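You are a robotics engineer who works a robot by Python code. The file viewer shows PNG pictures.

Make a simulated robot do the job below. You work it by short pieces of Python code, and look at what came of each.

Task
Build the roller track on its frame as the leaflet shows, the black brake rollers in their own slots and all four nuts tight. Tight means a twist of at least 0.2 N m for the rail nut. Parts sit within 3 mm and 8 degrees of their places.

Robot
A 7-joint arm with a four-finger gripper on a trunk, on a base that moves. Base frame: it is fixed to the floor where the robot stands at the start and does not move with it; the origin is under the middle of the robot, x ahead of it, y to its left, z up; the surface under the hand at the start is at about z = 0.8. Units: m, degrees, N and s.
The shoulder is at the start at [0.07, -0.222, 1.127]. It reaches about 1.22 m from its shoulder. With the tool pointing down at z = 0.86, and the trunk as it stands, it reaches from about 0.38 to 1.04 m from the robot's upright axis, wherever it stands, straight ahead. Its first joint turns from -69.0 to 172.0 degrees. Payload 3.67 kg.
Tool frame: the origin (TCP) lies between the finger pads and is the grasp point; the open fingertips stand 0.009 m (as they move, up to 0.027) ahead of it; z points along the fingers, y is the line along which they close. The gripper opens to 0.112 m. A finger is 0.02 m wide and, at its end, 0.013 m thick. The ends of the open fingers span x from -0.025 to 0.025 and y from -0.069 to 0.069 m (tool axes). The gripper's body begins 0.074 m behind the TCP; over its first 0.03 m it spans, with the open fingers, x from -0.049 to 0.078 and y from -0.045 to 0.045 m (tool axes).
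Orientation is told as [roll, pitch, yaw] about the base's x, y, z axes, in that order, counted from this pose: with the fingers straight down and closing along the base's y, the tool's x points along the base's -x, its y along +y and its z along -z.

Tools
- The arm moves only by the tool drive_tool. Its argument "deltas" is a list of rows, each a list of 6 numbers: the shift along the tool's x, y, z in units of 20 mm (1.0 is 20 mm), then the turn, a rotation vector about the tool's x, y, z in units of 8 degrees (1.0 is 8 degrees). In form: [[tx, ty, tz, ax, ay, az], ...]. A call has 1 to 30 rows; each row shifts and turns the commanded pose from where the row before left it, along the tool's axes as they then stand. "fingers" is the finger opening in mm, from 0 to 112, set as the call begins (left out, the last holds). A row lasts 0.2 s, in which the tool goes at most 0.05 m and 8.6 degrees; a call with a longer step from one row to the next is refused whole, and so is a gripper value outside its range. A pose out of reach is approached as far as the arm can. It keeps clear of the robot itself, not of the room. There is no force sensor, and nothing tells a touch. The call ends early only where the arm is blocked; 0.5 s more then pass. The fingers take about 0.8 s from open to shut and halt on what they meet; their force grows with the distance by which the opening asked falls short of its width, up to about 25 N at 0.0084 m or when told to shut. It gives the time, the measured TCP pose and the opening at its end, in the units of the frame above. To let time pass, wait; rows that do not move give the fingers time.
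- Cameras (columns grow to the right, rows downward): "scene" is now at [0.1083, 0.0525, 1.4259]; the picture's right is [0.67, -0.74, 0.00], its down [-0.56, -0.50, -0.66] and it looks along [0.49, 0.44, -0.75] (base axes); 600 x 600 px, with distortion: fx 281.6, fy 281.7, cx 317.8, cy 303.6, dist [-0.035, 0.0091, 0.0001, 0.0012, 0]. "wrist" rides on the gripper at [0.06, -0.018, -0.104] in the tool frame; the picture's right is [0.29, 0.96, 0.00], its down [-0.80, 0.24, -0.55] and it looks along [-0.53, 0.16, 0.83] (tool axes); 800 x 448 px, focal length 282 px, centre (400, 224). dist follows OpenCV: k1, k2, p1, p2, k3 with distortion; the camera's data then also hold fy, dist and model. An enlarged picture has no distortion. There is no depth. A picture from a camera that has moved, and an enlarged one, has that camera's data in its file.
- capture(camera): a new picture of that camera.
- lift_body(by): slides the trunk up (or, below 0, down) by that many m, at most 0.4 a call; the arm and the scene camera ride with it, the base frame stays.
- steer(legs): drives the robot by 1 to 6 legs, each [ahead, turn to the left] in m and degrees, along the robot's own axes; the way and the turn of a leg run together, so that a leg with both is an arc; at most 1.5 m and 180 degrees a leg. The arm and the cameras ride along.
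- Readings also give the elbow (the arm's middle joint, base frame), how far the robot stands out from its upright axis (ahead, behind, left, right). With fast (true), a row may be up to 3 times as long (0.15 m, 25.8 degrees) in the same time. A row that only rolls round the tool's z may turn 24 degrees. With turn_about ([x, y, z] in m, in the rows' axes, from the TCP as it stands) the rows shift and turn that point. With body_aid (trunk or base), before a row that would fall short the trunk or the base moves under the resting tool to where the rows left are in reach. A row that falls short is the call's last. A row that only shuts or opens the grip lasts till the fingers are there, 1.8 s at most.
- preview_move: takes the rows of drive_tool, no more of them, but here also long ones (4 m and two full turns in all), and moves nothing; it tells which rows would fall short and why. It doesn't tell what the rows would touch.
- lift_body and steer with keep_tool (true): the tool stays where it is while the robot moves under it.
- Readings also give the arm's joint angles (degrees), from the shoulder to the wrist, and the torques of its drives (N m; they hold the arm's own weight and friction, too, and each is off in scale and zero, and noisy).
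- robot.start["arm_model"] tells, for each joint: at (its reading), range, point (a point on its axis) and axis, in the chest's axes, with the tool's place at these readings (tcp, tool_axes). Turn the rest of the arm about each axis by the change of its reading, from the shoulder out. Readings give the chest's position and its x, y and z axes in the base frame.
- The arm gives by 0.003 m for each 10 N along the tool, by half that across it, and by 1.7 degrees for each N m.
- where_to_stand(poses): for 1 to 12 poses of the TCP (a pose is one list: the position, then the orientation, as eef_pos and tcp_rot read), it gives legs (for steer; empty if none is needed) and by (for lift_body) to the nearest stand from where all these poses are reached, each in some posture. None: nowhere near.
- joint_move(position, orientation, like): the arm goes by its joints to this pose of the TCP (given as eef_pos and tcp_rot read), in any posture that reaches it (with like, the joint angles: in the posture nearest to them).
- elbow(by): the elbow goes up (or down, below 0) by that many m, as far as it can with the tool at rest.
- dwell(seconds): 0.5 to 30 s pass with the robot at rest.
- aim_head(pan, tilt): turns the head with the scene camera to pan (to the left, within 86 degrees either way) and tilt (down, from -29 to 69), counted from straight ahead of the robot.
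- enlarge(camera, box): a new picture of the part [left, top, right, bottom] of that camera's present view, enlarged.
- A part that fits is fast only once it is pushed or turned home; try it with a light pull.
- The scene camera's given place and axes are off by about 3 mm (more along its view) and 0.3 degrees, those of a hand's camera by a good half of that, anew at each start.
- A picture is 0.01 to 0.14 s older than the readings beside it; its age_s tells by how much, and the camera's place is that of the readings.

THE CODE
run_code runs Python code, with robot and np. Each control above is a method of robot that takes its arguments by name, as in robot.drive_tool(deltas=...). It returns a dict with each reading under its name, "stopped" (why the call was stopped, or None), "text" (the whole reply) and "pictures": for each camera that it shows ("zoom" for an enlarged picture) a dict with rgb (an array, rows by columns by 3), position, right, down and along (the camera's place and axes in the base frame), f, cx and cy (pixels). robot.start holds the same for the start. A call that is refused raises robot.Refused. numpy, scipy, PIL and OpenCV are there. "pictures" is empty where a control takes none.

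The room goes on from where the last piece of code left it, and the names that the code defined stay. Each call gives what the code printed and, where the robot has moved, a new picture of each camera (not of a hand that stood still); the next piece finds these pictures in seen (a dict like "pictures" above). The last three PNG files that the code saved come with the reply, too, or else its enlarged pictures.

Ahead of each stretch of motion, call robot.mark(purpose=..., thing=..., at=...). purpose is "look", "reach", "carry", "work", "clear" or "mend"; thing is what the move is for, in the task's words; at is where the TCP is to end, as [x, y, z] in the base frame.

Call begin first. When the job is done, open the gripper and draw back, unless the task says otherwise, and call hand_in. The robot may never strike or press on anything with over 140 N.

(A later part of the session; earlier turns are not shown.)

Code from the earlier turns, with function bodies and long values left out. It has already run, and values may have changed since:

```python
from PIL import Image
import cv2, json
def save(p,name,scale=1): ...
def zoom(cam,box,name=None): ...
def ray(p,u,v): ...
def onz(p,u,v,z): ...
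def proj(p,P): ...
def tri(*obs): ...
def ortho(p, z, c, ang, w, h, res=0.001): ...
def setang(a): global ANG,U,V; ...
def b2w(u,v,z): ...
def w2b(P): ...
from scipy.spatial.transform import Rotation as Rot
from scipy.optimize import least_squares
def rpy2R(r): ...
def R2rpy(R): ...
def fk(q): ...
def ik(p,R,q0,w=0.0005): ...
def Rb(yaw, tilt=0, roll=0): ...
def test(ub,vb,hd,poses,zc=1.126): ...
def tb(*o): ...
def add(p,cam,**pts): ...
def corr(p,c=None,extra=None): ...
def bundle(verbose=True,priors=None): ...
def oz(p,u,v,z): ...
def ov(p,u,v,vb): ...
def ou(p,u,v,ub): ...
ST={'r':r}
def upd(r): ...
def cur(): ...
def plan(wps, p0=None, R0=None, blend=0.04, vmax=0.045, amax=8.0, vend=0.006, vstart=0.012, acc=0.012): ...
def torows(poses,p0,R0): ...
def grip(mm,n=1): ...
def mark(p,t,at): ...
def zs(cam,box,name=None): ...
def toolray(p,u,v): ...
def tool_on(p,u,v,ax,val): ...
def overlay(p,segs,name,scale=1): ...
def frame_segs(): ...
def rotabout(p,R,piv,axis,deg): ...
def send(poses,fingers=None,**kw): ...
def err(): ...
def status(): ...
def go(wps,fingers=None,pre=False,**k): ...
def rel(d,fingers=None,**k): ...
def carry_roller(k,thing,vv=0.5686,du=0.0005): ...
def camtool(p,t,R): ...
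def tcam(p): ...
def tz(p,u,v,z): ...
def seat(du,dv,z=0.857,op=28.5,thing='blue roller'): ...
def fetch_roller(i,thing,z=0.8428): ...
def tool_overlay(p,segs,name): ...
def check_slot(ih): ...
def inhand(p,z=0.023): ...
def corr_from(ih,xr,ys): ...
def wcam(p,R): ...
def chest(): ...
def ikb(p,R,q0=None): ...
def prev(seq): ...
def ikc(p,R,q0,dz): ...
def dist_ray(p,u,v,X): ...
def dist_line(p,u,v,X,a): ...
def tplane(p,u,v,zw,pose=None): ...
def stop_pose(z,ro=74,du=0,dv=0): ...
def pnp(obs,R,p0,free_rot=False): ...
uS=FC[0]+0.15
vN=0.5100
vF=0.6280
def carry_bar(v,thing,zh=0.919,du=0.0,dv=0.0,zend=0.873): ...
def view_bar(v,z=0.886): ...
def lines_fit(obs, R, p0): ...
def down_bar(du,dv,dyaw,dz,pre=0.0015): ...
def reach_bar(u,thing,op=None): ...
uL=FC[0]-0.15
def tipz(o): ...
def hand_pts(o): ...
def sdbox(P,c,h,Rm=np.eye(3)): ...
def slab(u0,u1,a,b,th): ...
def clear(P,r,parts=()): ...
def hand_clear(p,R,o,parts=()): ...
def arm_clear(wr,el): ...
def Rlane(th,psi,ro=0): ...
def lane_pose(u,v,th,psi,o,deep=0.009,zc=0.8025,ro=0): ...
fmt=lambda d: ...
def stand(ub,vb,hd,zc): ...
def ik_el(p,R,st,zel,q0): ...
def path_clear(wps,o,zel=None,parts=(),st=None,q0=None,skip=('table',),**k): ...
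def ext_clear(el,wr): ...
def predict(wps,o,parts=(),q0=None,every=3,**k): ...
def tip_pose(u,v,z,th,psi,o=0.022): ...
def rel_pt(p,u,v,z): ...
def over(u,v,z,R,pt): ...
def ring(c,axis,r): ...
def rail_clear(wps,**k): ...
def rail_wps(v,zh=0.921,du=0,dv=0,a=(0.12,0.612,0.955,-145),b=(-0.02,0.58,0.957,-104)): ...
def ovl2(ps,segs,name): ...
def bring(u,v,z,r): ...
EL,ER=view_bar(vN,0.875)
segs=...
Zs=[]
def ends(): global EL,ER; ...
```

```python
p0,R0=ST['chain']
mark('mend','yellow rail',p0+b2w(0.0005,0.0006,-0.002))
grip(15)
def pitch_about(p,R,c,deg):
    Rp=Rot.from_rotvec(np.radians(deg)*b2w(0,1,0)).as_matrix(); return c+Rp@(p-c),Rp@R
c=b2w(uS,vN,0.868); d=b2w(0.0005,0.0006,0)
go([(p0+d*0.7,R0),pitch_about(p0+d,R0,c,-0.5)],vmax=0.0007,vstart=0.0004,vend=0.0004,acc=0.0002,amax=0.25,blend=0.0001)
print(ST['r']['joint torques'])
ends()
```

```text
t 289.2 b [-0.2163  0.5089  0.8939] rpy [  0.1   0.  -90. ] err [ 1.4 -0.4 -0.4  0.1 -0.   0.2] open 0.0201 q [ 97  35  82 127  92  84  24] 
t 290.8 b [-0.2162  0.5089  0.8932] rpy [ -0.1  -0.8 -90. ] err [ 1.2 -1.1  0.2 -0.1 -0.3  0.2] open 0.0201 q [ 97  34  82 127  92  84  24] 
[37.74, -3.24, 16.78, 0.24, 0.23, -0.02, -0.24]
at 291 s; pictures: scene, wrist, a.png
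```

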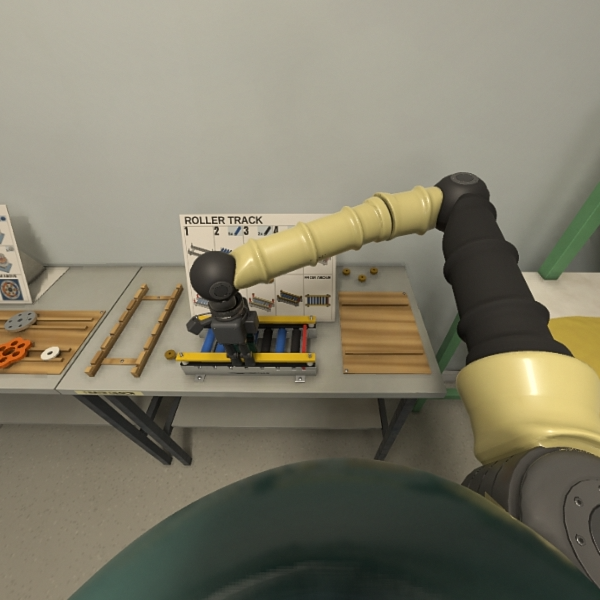

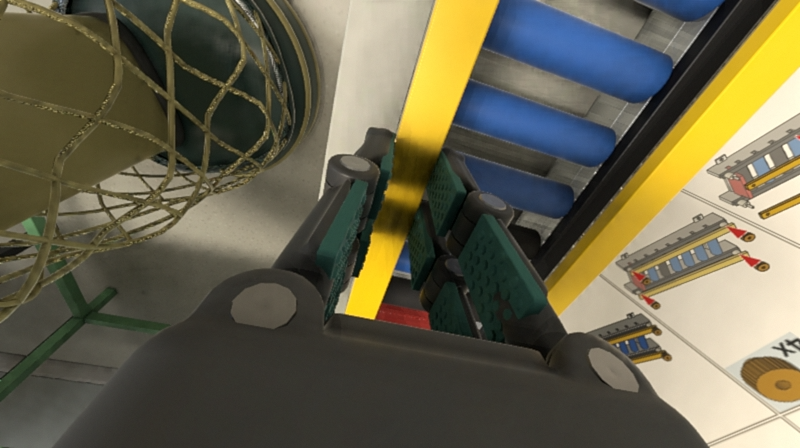

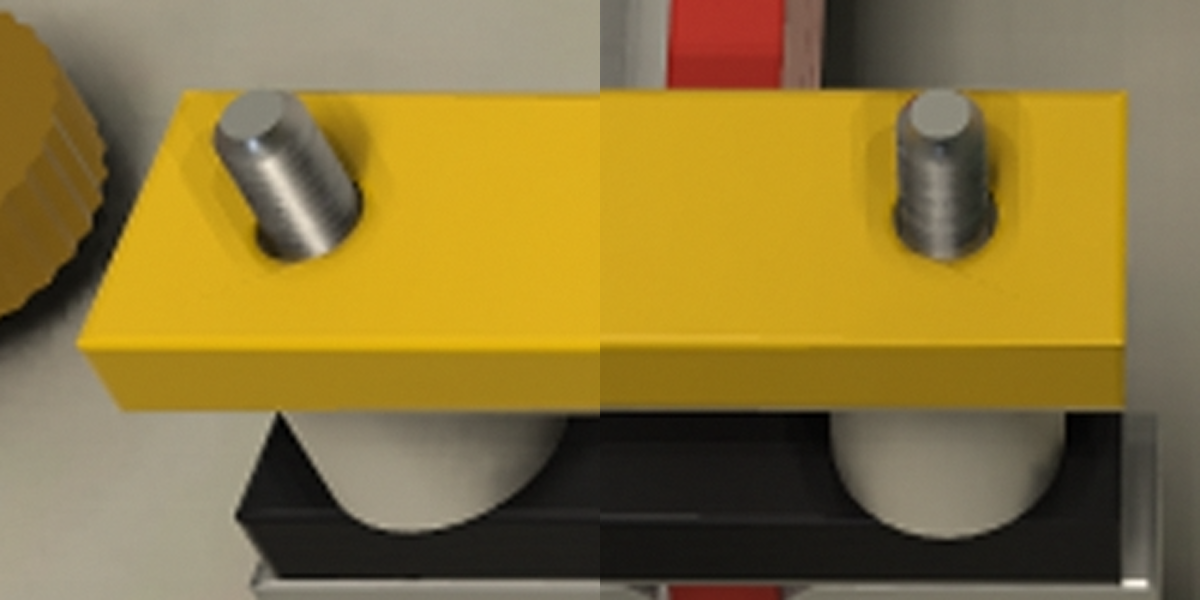

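```python
p0,R0=ST['chain']; b0=w2b(p0)
N3=(-0.434,0.5552)
wps=[(b2w(b0[0],b0[1],0.935),Rb(-88)),(b2w(N3[0]+0.02,N3[1],0.94),Rb(-10)),(b2w(N3[0],N3[1],0.915),Rb(0)),(b2w(N3[0],N3[1],0.868),Rb(0))]
q=predict(wps,0.033,[],every=3,blend=[0.02,0.02,0.01])
mark('clear','yellow rail',wps[0][0])
grip(33)
mark('reach','knurled nut',b2w(N3[0],N3[1],0.8325))
go(wps,blend=[0.02,0.02,0.01])
EL,ER=view_bar(vN,0.875)
Wp=zs('wrist',[330,130,470,270],'b.png')
```

```text
0 [-0.22  0.51  0.9 ] [ 97  35  83 127  93  85  24] 0.0 [0.23 0.67 1.17] {'leaf': 163, 'base': 163, 'a_leaf': 191, 'a_sR': 216}
3 [-0.25  0.52  0.94] [ 99  32  86 123  96  86   9] 0.0 [0.21 0.67 1.19] {'leaf': 168, 'base': 170, 'a_leaf': 191, 'a_sR': 218}
6 [-0.31  0.53  0.94] [ 98  26  86 116  96  87 -16] 0.0 [0.15 0.68 1.18] {'leaf': 153, 'base': 158, 'a_leaf': 171, 'a_sR': 195}
9 [-0.37  0.54  0.94] [ 97  20  87 108  96  88 -41] 0.0 [0.1  0.67 1.18] {'leaf': 145, 'base': 152, 'a_leaf': 157, 'a_sR': 182}
12 [-0.42  0.56  0.93] [ 95  14  88 100  95  88 -66] 0.0 [0.05 0.67 1.17] {'leaf': 139, 'base': 144, 'a_leaf': 146, 'a_sR': 169}
15 [-0.43  0.56  0.87] [ 92  13  85  98  91  85 -72] 0.0 [0.03 0.66 1.13] {'leaf': 112, 'base': 113, 'a_leaf': 129, 'a_sR': 141}
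16 [-0.43  0.56  0.87] [ 92  13  85  98  91  85 -72] 0.0 [0.03 0.66 1.13] {'leaf': 110, 'base': 110, 'a_leaf': 128, 'a_sR': 138}
t 291.4 b [-0.2161  0.5091  0.8929] rpy [ -0.1  -0.8 -90. ] err [ 1.3 -0.8 -0.1 -0.1 -0.3  0.2] open 0.0326 q [ 97  34  82 127  92  84  24] 
t 295.3 b [-0.4336  0.5548  0.8663] rpy [0.  0.4 0. ] err [ 0.4 -0.4 -1.7 -0.4 -0.   0. ] open 0.0326 q [ 92  13  84  98  92  84 -72]
at 295 s; pictures: scene, wrist, a.png, b.png
```

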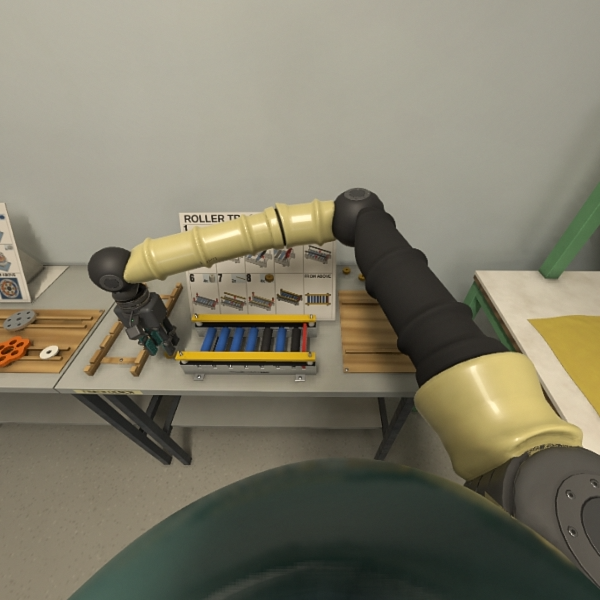

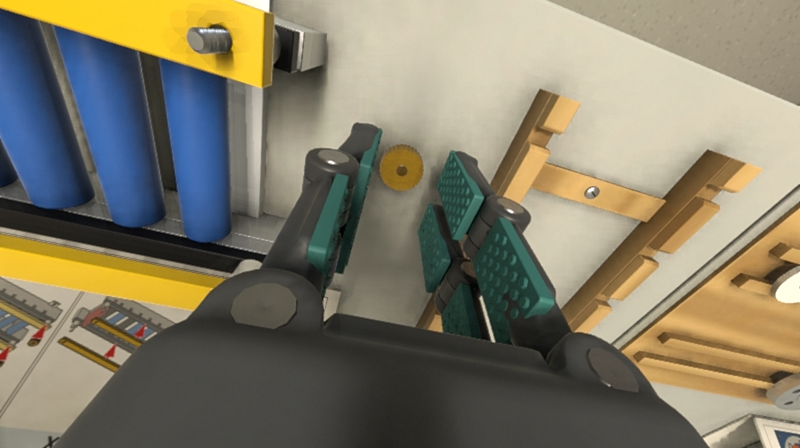

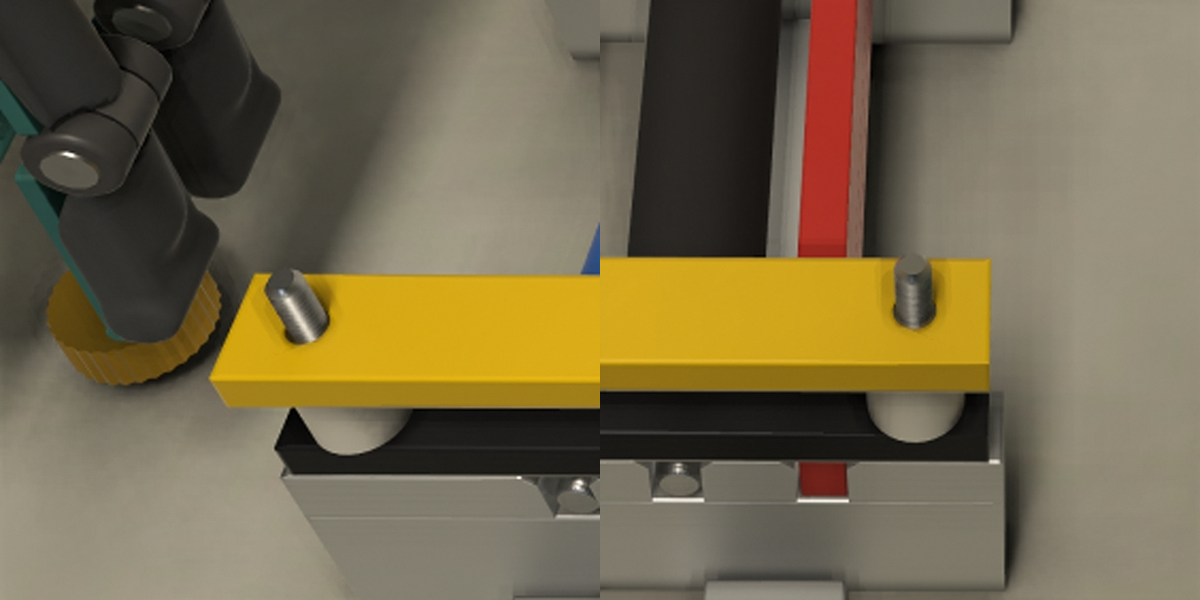

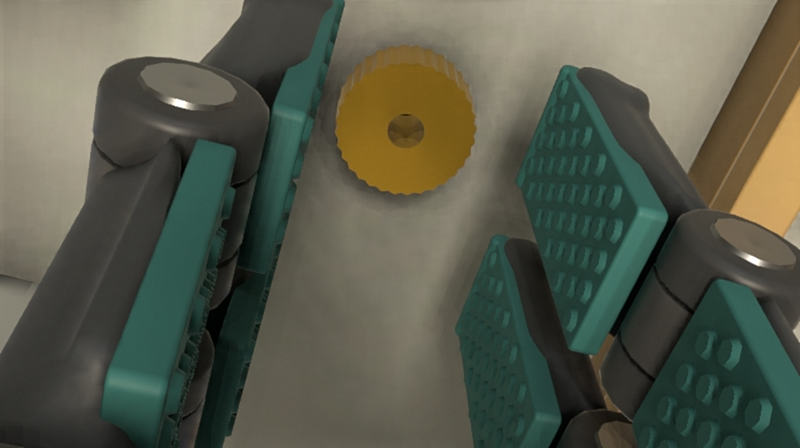

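```python
for zt in (0.049,0.0505,0.052):
    a=tz(Wp,335.5,128,zt); b=tz(Wp,476,128,zt); print(zt,tz(Wp,405.5,131,zt),np.linalg.norm(a-b).round(4))
Ws=zs('wrist',[170,0,310,78],'a.png')
```

```text
0.049 [-0.0013  0.0007  0.049 ] 0.0255
0.0505 [-0.0019  0.0009  0.0505] 0.0257
0.052 [-0.0025  0.0011  0.052 ] 0.0259
at 295 s; pictures: a.png
```

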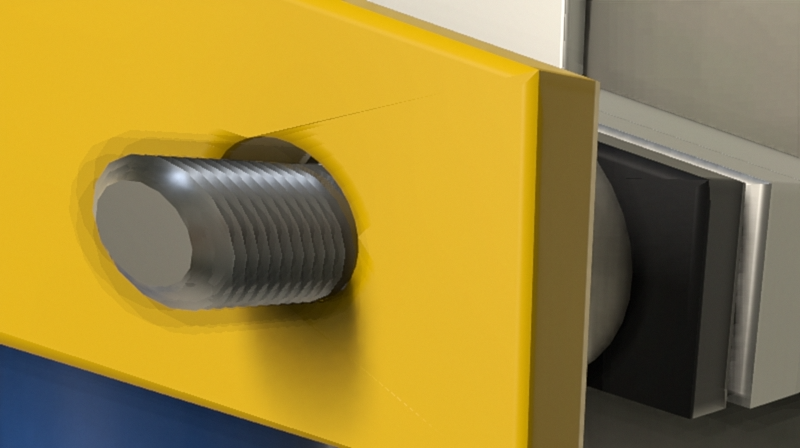

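```python
print('stud tip',tz(Ws,143,232,0.051-0.07), rel_pt(Ws,143,232,0.886))
p0,R0=ST['chain']; d=R0@np.array([-0.002,0.001,0])
go([(p0+d+np.array([0,0,-0.015]),R0),(p0+d+np.array([0,0,-0.0345]),R0)],vmax=0.012,vstart=0.006,vend=0.003,acc=0.004,blend=0.006)
grip(14)
print(ST['r']['joint torques'])
Wp=zs('wrist',[330,160,470,300],'a.png')
```

```text
stud tip [ 0.0445 -0.0687 -0.019 ] [-0.3651  0.5104  0.886 ]
t 296.7 b [-0.4331  0.555   0.8325] rpy [-0.2  0.2 -0.1] err [ 1.9 -2.2 -1.  -0.2 -0.2 -0.1] open 0.0326 q [ 91  12  82  98  90  82 -73] 
t 297.3 b [-0.4334  0.556   0.8327] rpy [-0.1  0.3 -0.1] err [ 1.6 -1.2 -0.8 -0.3 -0.1 -0.1] open 0.0237 q [ 91  12  82  98  90  82 -73] 
[46.33, -2.08, 19.7, 0.85, 0.16, 0.0, -0.24]
at 297 s; pictures: scene, wrist, a.png
```

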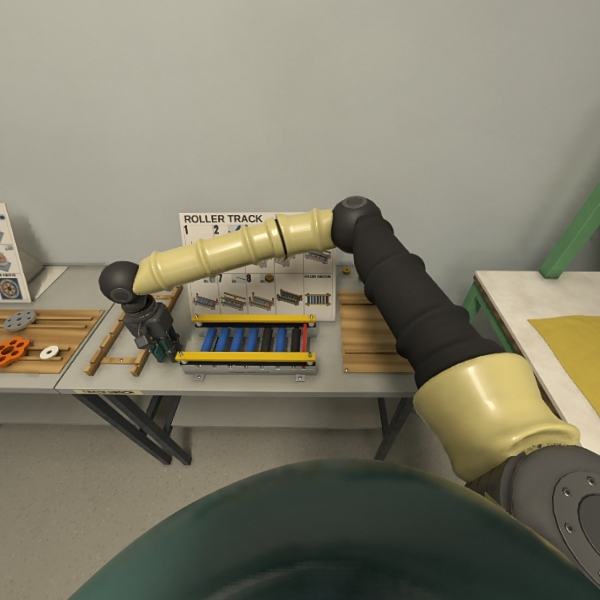

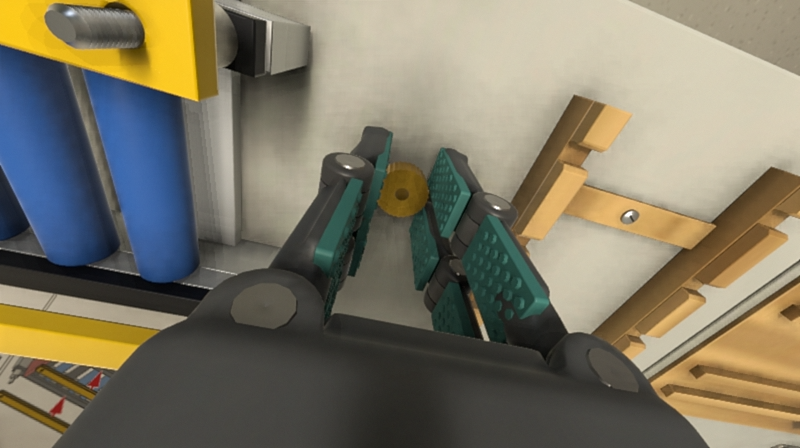

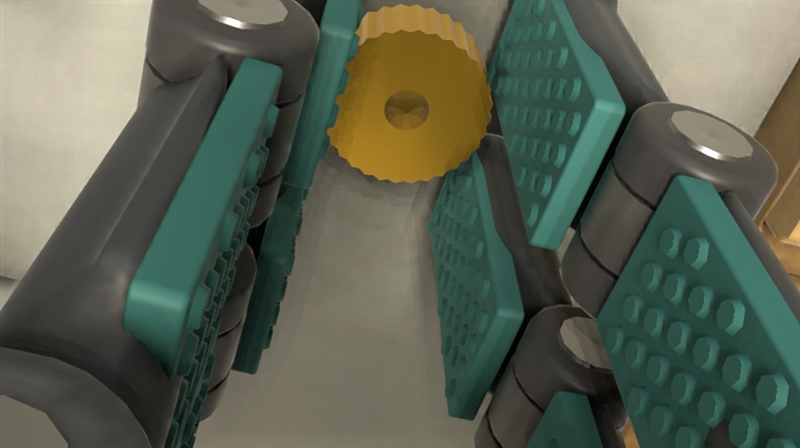

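```python
for zt in (0.015,0.0165,0.018): print(tz(Wp,406.5,109.5,zt))
p0,R0=ST['chain']; b0=w2b(p0)
T=b2w(uL-0.001,vN+0.0003,0.924)
mark('carry','knurled nut',T-[0,0,0.007])
go([(b2w(b0[0],b0[1],0.935),Rb(12)),(T+[0,0,0.012],Rb(36)),(T,Rb(36))],blend=[0.025,0.008],vstart=0.008,vend=0.003,vmax=0.03)
print(ST['r']['joint torques'])
def sview(u,v,z=0.89,half=20,name='a.png'):
    s=robot.capture(camera='scene')['pictures']['scene']; s['cam']='s'
    c=proj(corr(s),b2w(u,v,z))[0]; x,y=int(round(c[0])),int(round(c[1]))
    return zs('scene',[x-half,y-half,x+half,y+half],name)
A=sview(uL,vN)
Wp=zs('wrist',[330,120,470,220],'b.png')
```

```text
[ 0.0011 -0.      0.015 ]
[0.0003 0.0002 0.0165]
[-0.0004  0.0005  0.018 ]
t 299.9 b [-0.3644  0.5085  0.9227] rpy [-0.4  0.3 36. ] err [ 0.8 -1.8 -1.3 -0.  -0.5 -0. ] open 0.0237 q [  96   19   87  111   95   87 -102] 
[43.29, -2.09, 19.31, -0.55, 0.25, 0.13, 0.02]
at 300 s; pictures: scene, wrist, a.png, b.png
```

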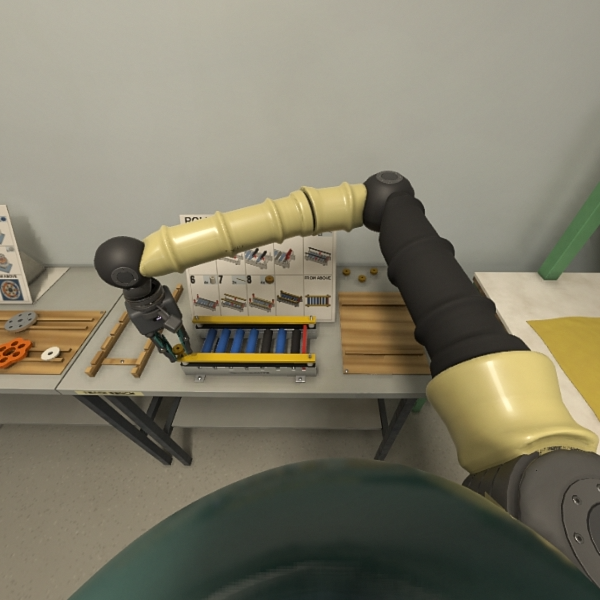

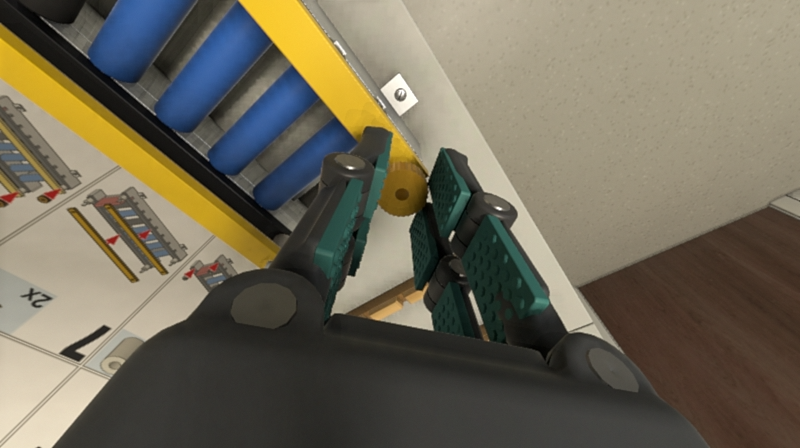

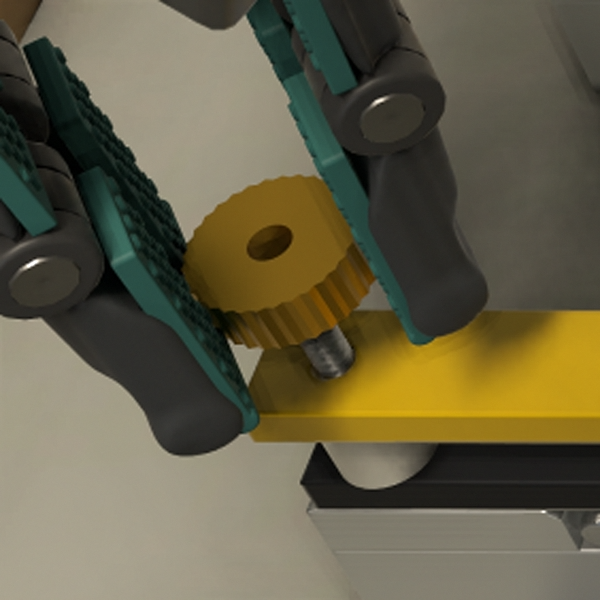

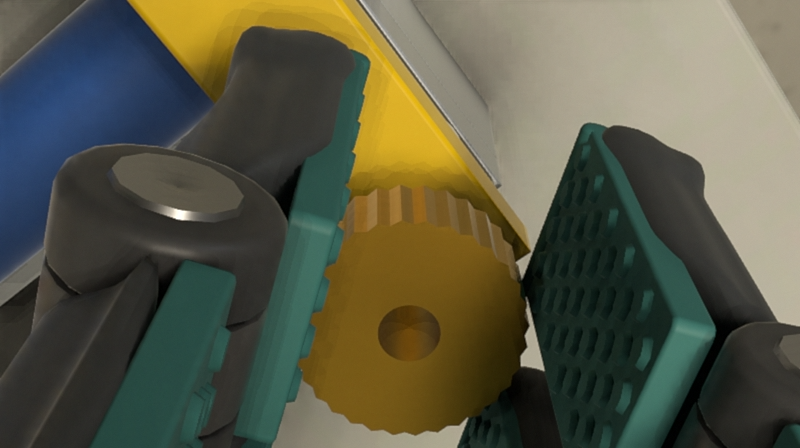

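```python
print('corner',rel_pt(Ws,539,70,0.8725),'end',rel_pt(Ws,531,440,0.8725),'side',rel_pt(Ws,345,3,0.8725),'far side',rel_pt(Ws,5,345,0.8725),'hole R',rel_pt(Ws,358,245,0.8725))
print('scene stud',oz(A,334,361,0.8725),'rail corner',oz(A,250,417,0.8725))
for z in (0.905,0.906,0.907,0.908): print(z,oz(A,269.5,241.5,z))
Wa=zs('wrist',[220,0,420,112],'a.png')
Wb=zs('wrist',[0,10,200,190],'c.png')
```

```text
corner [-0.3765  0.5     0.8725] end [-0.3767  0.5169  0.8725] side [-0.3674  0.5     0.8725] far side [-0.3498  0.5203  0.8725] hole R [-0.3678  0.5102  0.8725]
scene stud [-0.3653  0.5091  0.8725] rail corner [-0.375   0.4984  0.8725]
0.905 [-0.3641  0.5091  0.905 ]
0.906 [-0.3635  0.5084  0.906 ]
0.907 [-0.3629  0.5076  0.907 ]
0.908 [-0.3622  0.5069  0.908 ]
at 300 s; pictures: a.png, c.png
```

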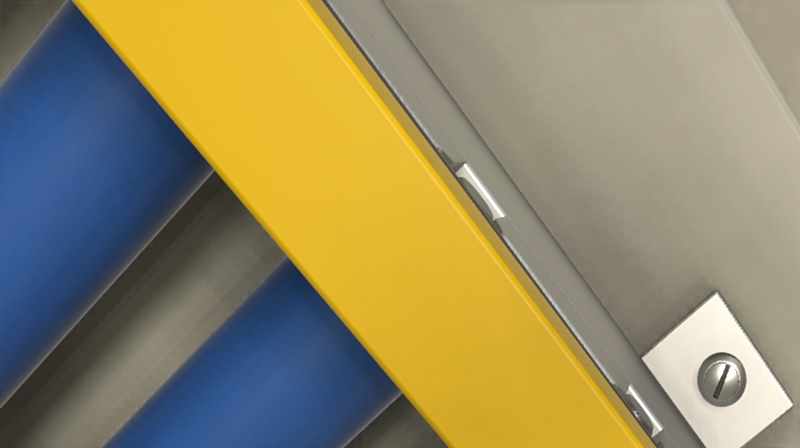

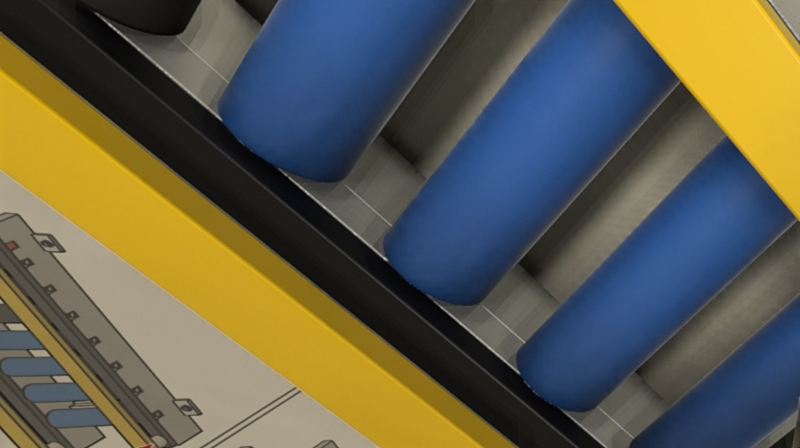

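```python
def fit_hand(lines,pts,R,p0,sig=0.3):
    # lines: (pic,x,y,'u'|'v',value,z); pts: (pic,x,y,(u,v,z))
    def pose(x): return p0+b2w(*x[:3])/1000, Rot.from_rotvec(np.radians(b2w(*x[3:6]))).as_matrix()@R
    def hit(p,x,y,z,t,Rr):
        o,d=ray(tcam(p),x,y); o=t+Rr@o; d=Rr@d; return w2b(o+d*(z-o[2])/d[2])
    def f(x):
        t,Rr=pose(x); r=[]
        for p,a,b,ax,val,z in lines: r.append((hit(p,a,b,z,t,Rr)['uv'.index(ax)]-val)*1000/0.3)
        for p,a,b,X in pts: r+=list((hit(p,a,b,X[2],t,Rr)[:2]-X[:2])*1000/0.3)
        return np.r_[r,x[3:6]/sig,x[2]/2.0]
    s=least_squares(f,np.zeros(6)); t,Rr=pose(s.x); print('res',(s.fun[:-4]*0.3).round(1),'x',s.x.round(2)); return t,Rr
ZR=0.8725
lines=[(Wa,301,3,'v',vN-0.0102,ZR),(Wa,645,443,'v',vN-0.0102,ZR),(Wa,76,3,'v',vN+0.0098,ZR),(Wa,444,443,'v',vN+0.0098,ZR),
       (Wb,3,171,'v',vF+0.01,ZR),(Wb,372,445,'v',vF+0.01,ZR),(Wb,3,70,'v',vF-0.01,ZR),(Wb,468,445,'v',vF-0.01,ZR)]
pts=[(Wp,529,251,(uL-0.012,vN-0.0102,ZR))]
t,Rr=fit_hand(lines,pts,ST['chain'][1],ST['chain'][0])
for zt in (0.0165,0.0175):
    c=tz(Wp,409,333,zt); print(c,'nut top',w2b(t+Rr@c).round(4),'bottom',w2b(t+Rr@(c+[0,0,0.016])).round(4))
```

```text
res [ 0.8 -0.6 -0.1 -0.1 -0.3 -0.3 -0.4  1.2  0.  -0.2] x [ 0.64  0.08 -5.06 -0.15 -0.81  0.17]
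[0.0003 0.0002 0.0165] nut top [-0.3643  0.51    0.9024] bottom [-0.3641  0.5099  0.8864]
[-0.0002  0.0004  0.0175] nut top [-0.3647  0.5103  0.9014] bottom [-0.3645  0.5102  0.8854]
at 300 s; pictures: none, as the robot has not moved
```

```python
def snap(p,x,y,axis='x',w=7):
    im=p['rgb'].astype(float); im=cv2.GaussianBlur(im,(0,0),1.0)
    x=int(round(x)); y=int(round(y))
    if axis=='x':
        a=max(x-w,0); s=im[y,a:x+w+1]
    else:
        a=max(y-w,0); s=im[a:y+w+1,x]
    g=np.linalg.norm(np.diff(s,axis=0),axis=1); i=g.argmax(); lo=max(i-2,0); hi=min(i+3,len(g)); c=(g[lo:hi]*np.arange(lo,hi)).sum()/g[lo:hi].sum()+0.5+a
    return (c,y) if axis=='x' else (x,c)
t0,R0=ST['chain']
L2=[]
for (p_,a,b,ax,val,z),axs in zip(lines,'xxxxyxyx'):
    s=snap(p_,a,b,axs); L2.append((p_,*s,ax,val,z))
    print((a,b),np.round(s,1),w2b(t0+R0@tplane(p_,*s,z,pose=(t0,R0))).round(4),round(val,4))
t,Rr=fit_hand(L2,pts,R0,t0)
c=tz(Wp,409,333,0.017); print(c,'nut top',w2b(t+Rr@c).round(4),'bottom',w2b(t+Rr@(c+[0,0,0.016])).round(4))
```

```text
(301, 3) [306.9   3. ] [-0.2765  0.5006  0.8725] 0.4998
(645, 443) [651. 443.] [-0.3344  0.4993  0.8725] 0.4998
(76, 3) [74.4  3. ] [-0.2612  0.5207  0.8725] 0.5198
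(444, 443) [445.4 443. ] [-0.3182  0.5207  0.8725] 0.5198
(3, 171) [  3.  171.4] [-0.2084  0.6408  0.8725] 0.638
(372, 445) [377. 445.] [-0.284   0.6411  0.8725] 0.638
(3, 70) [ 3.  72.3] [-0.203   0.6206  0.8725] 0.618
(468, 445) [473.9 445. ] [-0.2983  0.6221  0.8725] 0.618
res [ 0.3 -1.   0.1  0.  -0.2 -0.4 -0.   0.8 -0.   0.3] x [ 1.48  0.16 -4.08  0.03 -0.33  0.06]
[0.     0.0003 0.017 ] nut top [-0.3639  0.5103  0.9029] bottom [-0.3638  0.5103  0.8869]
at 300 s; pictures: none, as the robot has not moved
```

```python
p0,R0=ST['chain']
go([(p0+b2w(-0.0003,-0.0005,-0.0003),R0),(p0+b2w(-0.0003,-0.0005,-0.0045),R0)],vend=0.001,vstart=0.0007,acc=0.0005,vmax=0.0015,blend=0.0001)
print(ST['r']['joint torques'])
A2=sview(uL,vN)
Wp2=zs('wrist',[330,120,470,220],'b.png')
```

```text
t 301.2 b [-0.3651  0.5087  0.92  ] rpy [-0.4  0.2 36. ] err [ 0.4 -1.1  0.5  0.1 -0.4 -0. ] open 0.0237 q [  96   18   86  111   94   87 -102] 
[42.36, -2.07, 17.85, -0.11, 0.35, -0.06, -0.09]
at 301 s; pictures: scene, wrist, a.png, b.png
```

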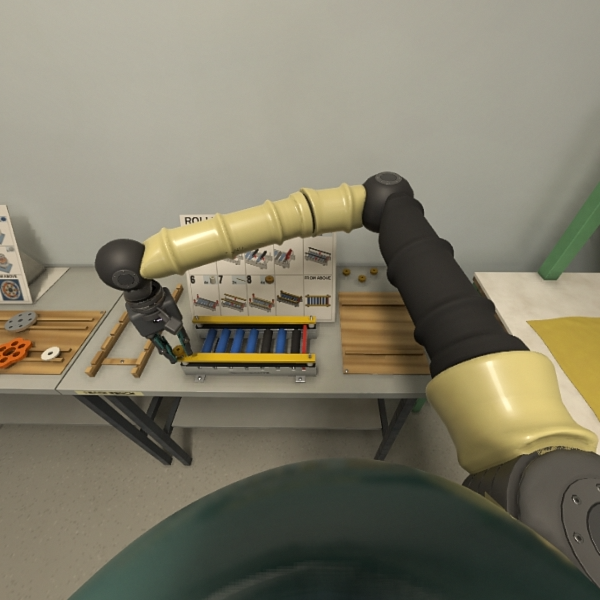

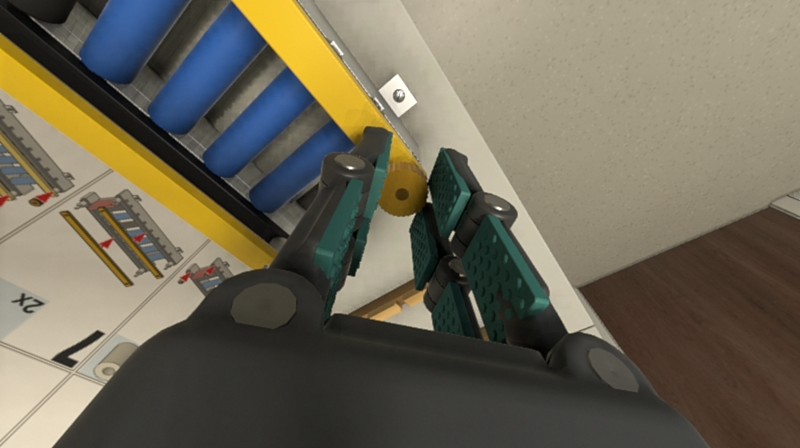

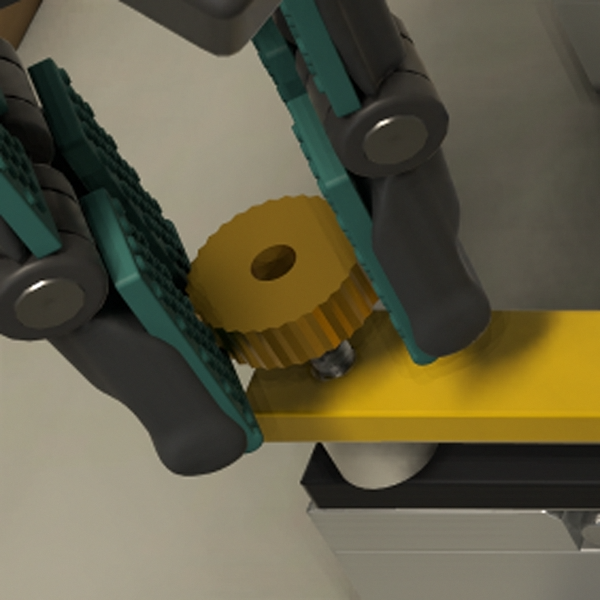

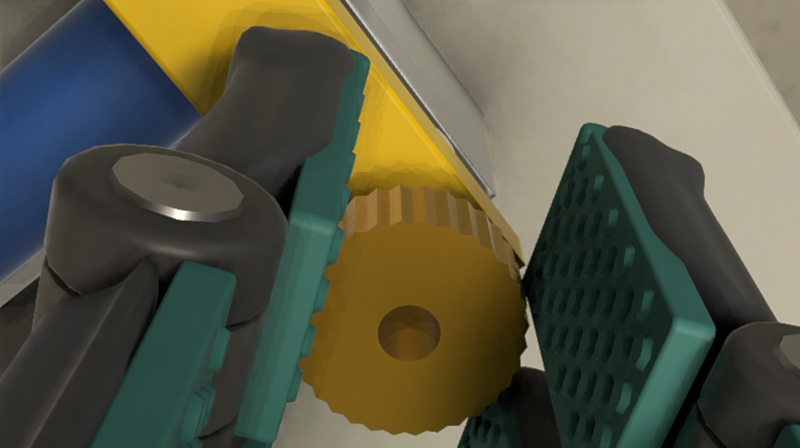

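```python
r=rel((0,0,-0.003),vend=0.001,vstart=0.001,acc=0.0005,vmax=0.0015)
print(ST['r']['joint torques'])
A3=sview(uL,vN)
Wp3=zs('wrist',[330,120,470,220],'b.png')
```

```text
t 302.0 b [-0.3653  0.5089  0.9195] rpy [-0.5  0.  36. ] err [ 0.2 -0.9  3.   0.3 -0.4  0. ] open 0.0237 q [  96   18   86  111   94   87 -102] 
[38.95, -4.04, 16.87, 0.4, 0.62, 0.01, -0.03]
at 302 s; pictures: scene, wrist, a.png, b.png
```

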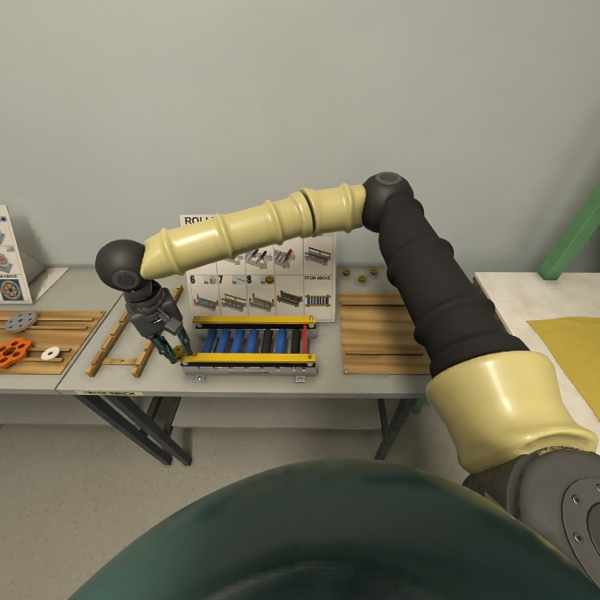

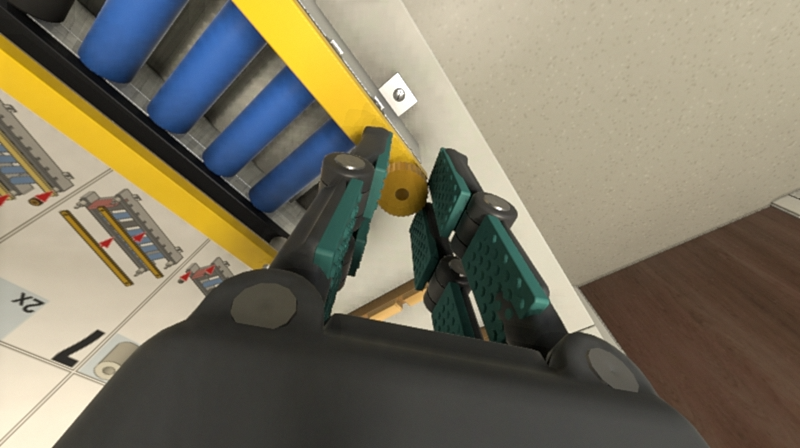

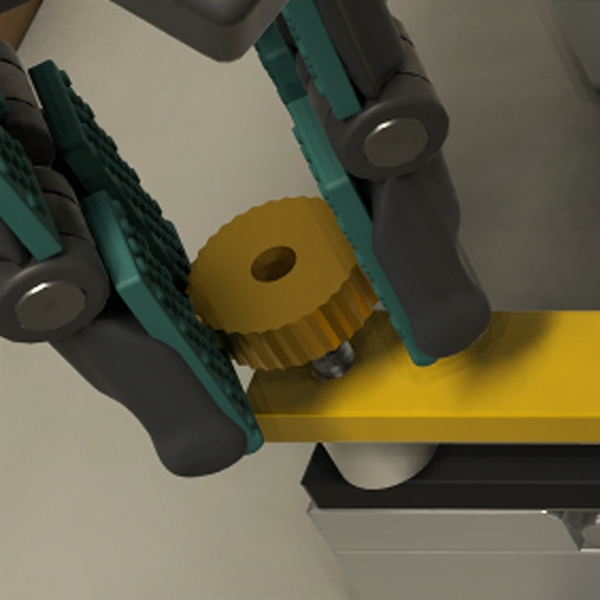

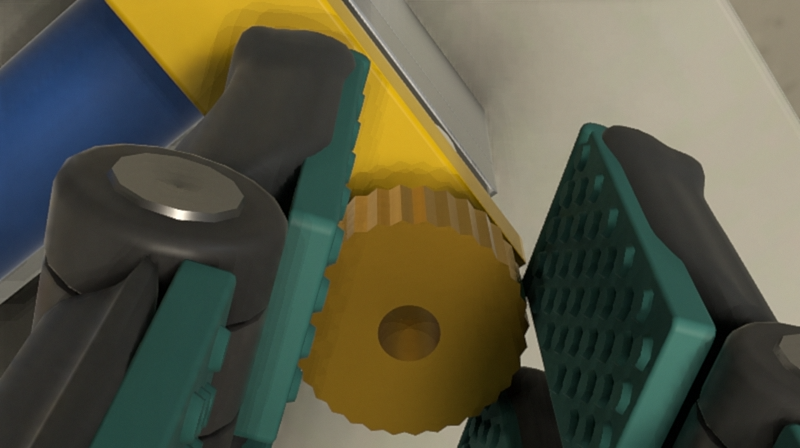

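```python
for z in (0.8975,0.8985,0.8995): print(z,oz(A3,274,264,z))
def rollprof(deg,vmax=24,v0=8,acc=8,vend=6):
    n=1; T=abs(deg)
    while True:
        k=np.arange(n); v=np.minimum(np.minimum(v0+acc*k,vend+acc*k[::-1]),vmax)
        if v.sum()>=T: break
        n+=1
    return np.sign(deg)*v*T/v.sum()
def roll(deg,fingers=None,pre_rows=(),**k):
    rows=[list(r_) for r_ in pre_rows]+[[0,0,0,0,0,float(a/8)] for a in rollprof(deg,**k)]
    a=dict(deltas=rows)
    if fingers is not None: a['fingers']=float(fingers)
    r=upd(robot.drive_tool(**a))
    p,R=ST['chain']
    if r['stopped']:
        print('STOPPED',r['text']); ST['chain']=cur()
    else:
        for row in rows:
            p=p+R@(np.array(row[:3])*0.02); R=R@Rot.from_rotvec(np.radians(np.array(row[3:])*8)).as_matrix()
        ST['chain']=(p,R)
    status(); return r
mark('work','knurled nut',ST['chain'][0])
r=roll(262,vmax=20)
print(r['joint torques'])
A4=sview(uL,vN)
Wp4=zs('wrist',[330,120,470,220],'b.png')
```

```text
0.8975 [-0.3664  0.5102  0.8975]
0.8985 [-0.3658  0.5095  0.8985]
0.8995 [-0.3652  0.5088  0.8995]
t 305.4 b [-0.3656  0.5092  0.9157] rpy [  0.3   0.  134. ] err [-0.1 -0.6 -0.8 -0.2 -0.2 -0. ] open 0.0237 q [103  18  78 111  99  78 159] 
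[41.71, -1.02, 19.32, -1.42, 0.1, 0.02, -0.27]
at 305 s; pictures: scene, wrist, a.png, b.png
```

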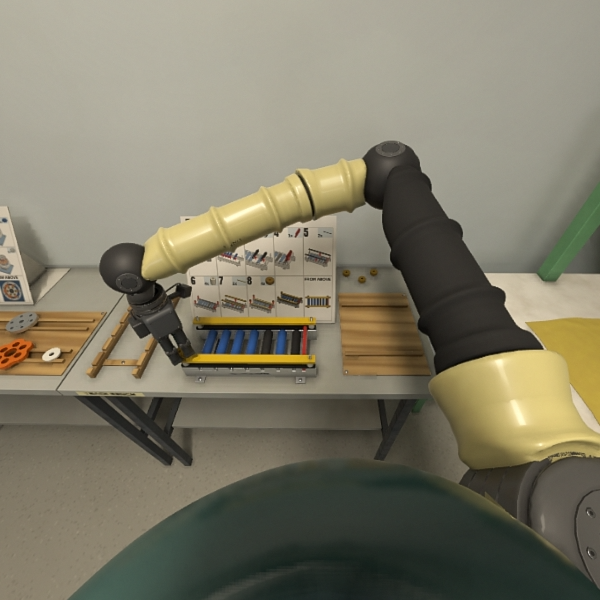

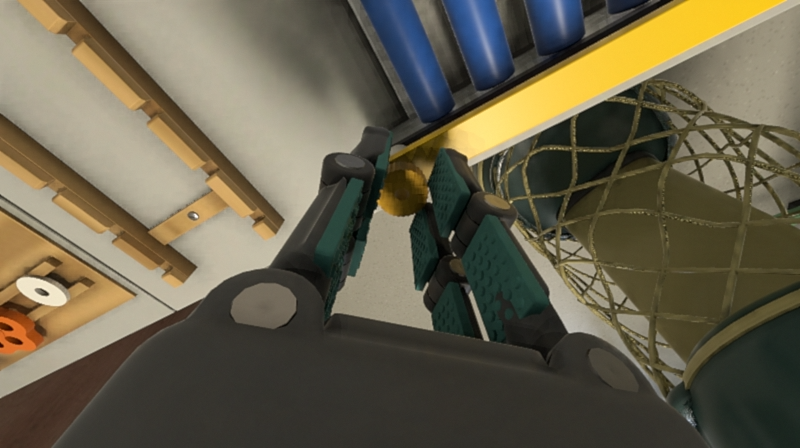

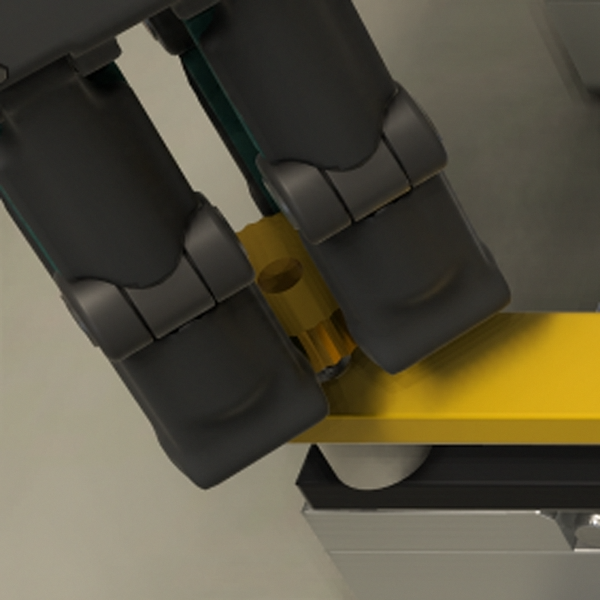

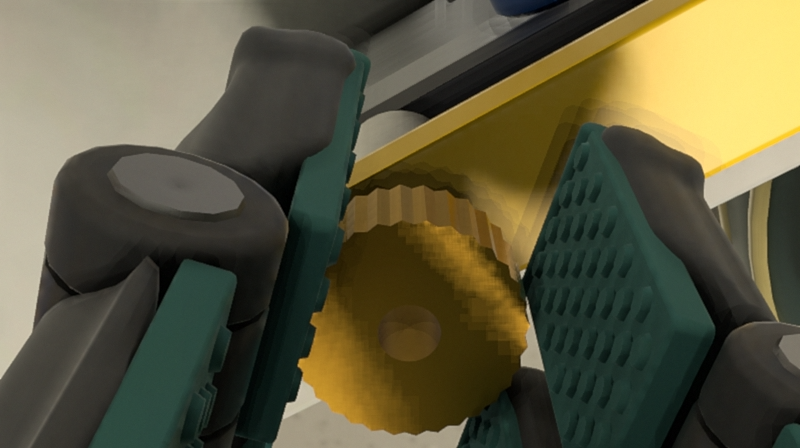

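```python
r=roll(-322,fingers=32,pre_rows=[[0]*6])
print(r['joint torques'], w2b(np.array(r['elbow'])))
A5=sview(uL,vN)
Wp5=zs('wrist',[330,130,470,230],'b.png')
```

```text
t 309.8 b [-0.3644  0.509   0.9152] rpy [ 0.1  0.2 96.2] err [ 1.1 -0.8 -1.3 -0.1 -0.2  0.1] open 0.0317 q [  93   19   88  111   92   88 -162] 
[42.84, -1.3, 19.72, 0.61, 0.25, 0.2, 0.03] [0.0885 0.6733 1.1571]
at 310 s; pictures: scene, wrist, a.png, b.png
```

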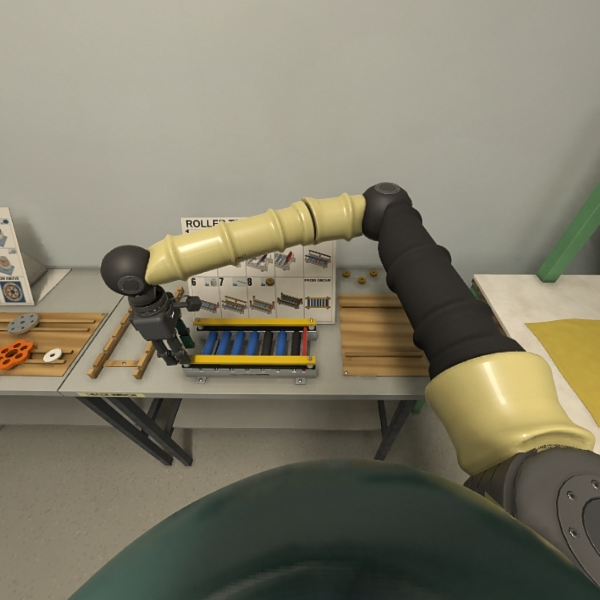

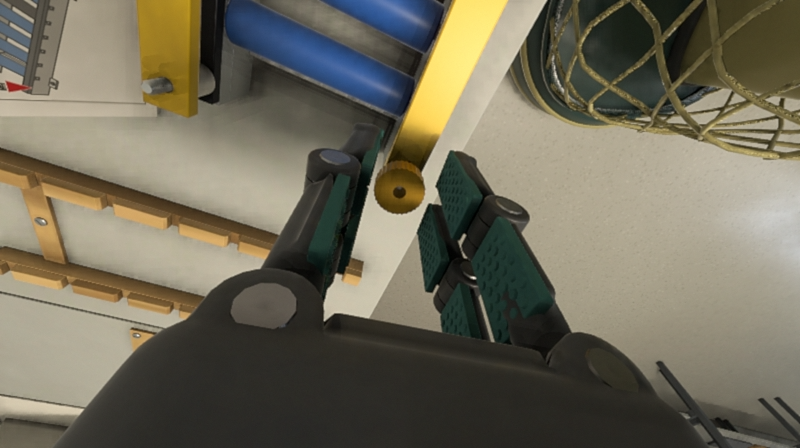

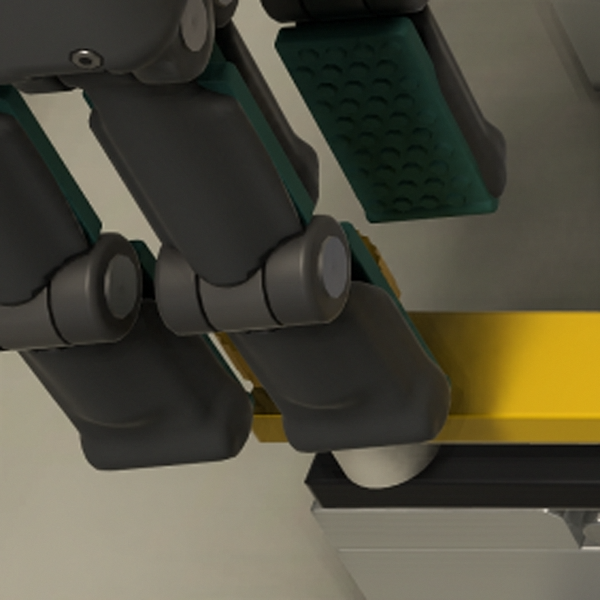

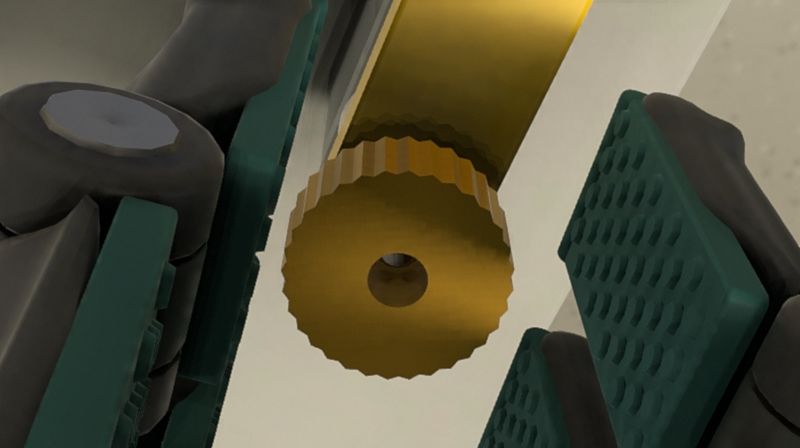

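```python
def nutfit(p,guess=(0,0,0.018),name=None,arc=(-80,80),r0=0.01265,w=0.003):
    # fit the far (camera-opposite) part of the nut's top rim; tool coords
    im=cv2.GaussianBlur(p['rgb'].astype(np.float32),(0,0),1.0); q=tcam(p)
    sat=(im[...,0]-im[...,2])/(im.sum(2)/3+8)
    x=np.array(guess,float)
    for it in range(3):
        P=[]
        for a in np.radians(np.arange(arc[0],arc[1],1.0))+np.arctan2(0.018,-0.06):
            rs=np.linspace(r0-w,r0+w,61); X=np.c_[x[0]+rs*np.cos(a),x[1]+rs*np.sin(a),np.full(61,x[2])]
            uv=proj(q,X).astype(np.float32)
            if uv[:,1].max()>im.shape[0]-2 or uv[:,0].min()<1 or uv[:,0].max()>im.shape[1]-2: continue
            s=cv2.remap(sat,uv[:,0][None],uv[:,1][None],cv2.INTER_LINEAR)[0]
            hi=np.median(s[:8]); lo=np.median(s[-8:])
            if hi-lo<0.35: continue
            i=np.argmax(s<(hi+lo)/2); P.append(uv[i]*0.5+uv[i-1]*0.5)
        P=np.array(P)
        def f(y): return np.array([np.hypot(*(onz(q,u,v,y[2])[:2]-y[:2]))-r0 for u,v in P])*1000
        s=least_squares(f,x,loss='soft_l1',f_scale=0.3,x_scale=0.001); x=s.x
    if name: tool_overlay(p,[(ring(x,np.array([0,0,1.]),r0),(255,0,0)),(ring(x,np.array([0,0,1.]),0.0033),(255,0,0))],name)
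    return x.round(4),len(P),s.fun.std().round(2)
print(nutfit(Wp5,name='a.png',arc=(-95,95)))
print('hole',[tz(Wp5,398,280,z) for z in (0.017,0.019,0.021,0.023)])
print(nutfit(Wp2,name='b.png',arc=(-60,40)))
```

```text
(array([-0.0014, -0.0006,  0.0213]), 190, np.float64(0.13))
hole [array([ 0.0006, -0.0011,  0.017 ]), array([-0.0003, -0.0008,  0.019 ]), array([-0.0013, -0.0005,  0.021 ]), array([-0.0023, -0.0003,  0.023 ])]
(array([ 0.0042, -0.0011,  0.01  ]), 54, np.float64(0.14))
at 310 s; pictures: a.png, b.png
```

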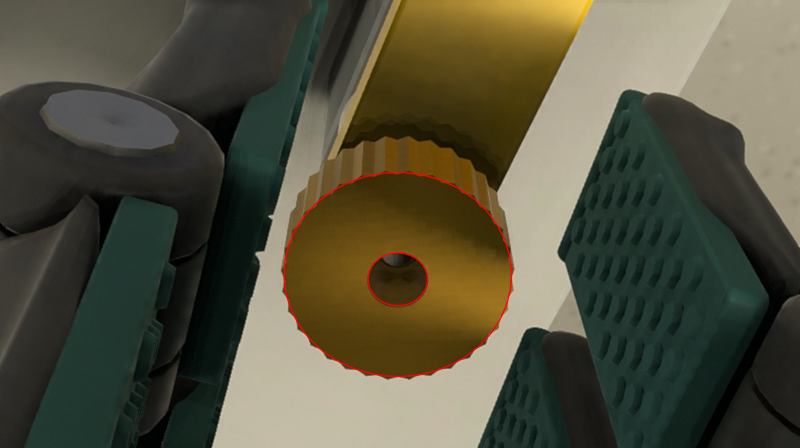

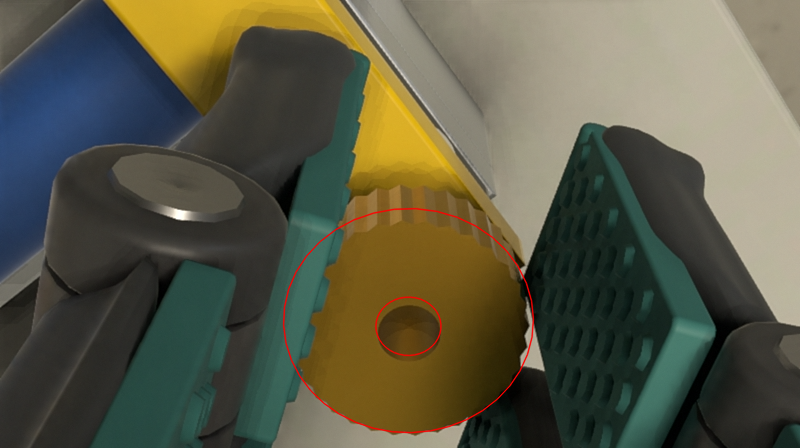

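```python
Wa=zs('wrist',[380,0,540,90],'a.png')
Wb=zs('wrist',[100,0,260,125],'b.png')
```

```text
at 310 s; pictures: a.png, b.png
```

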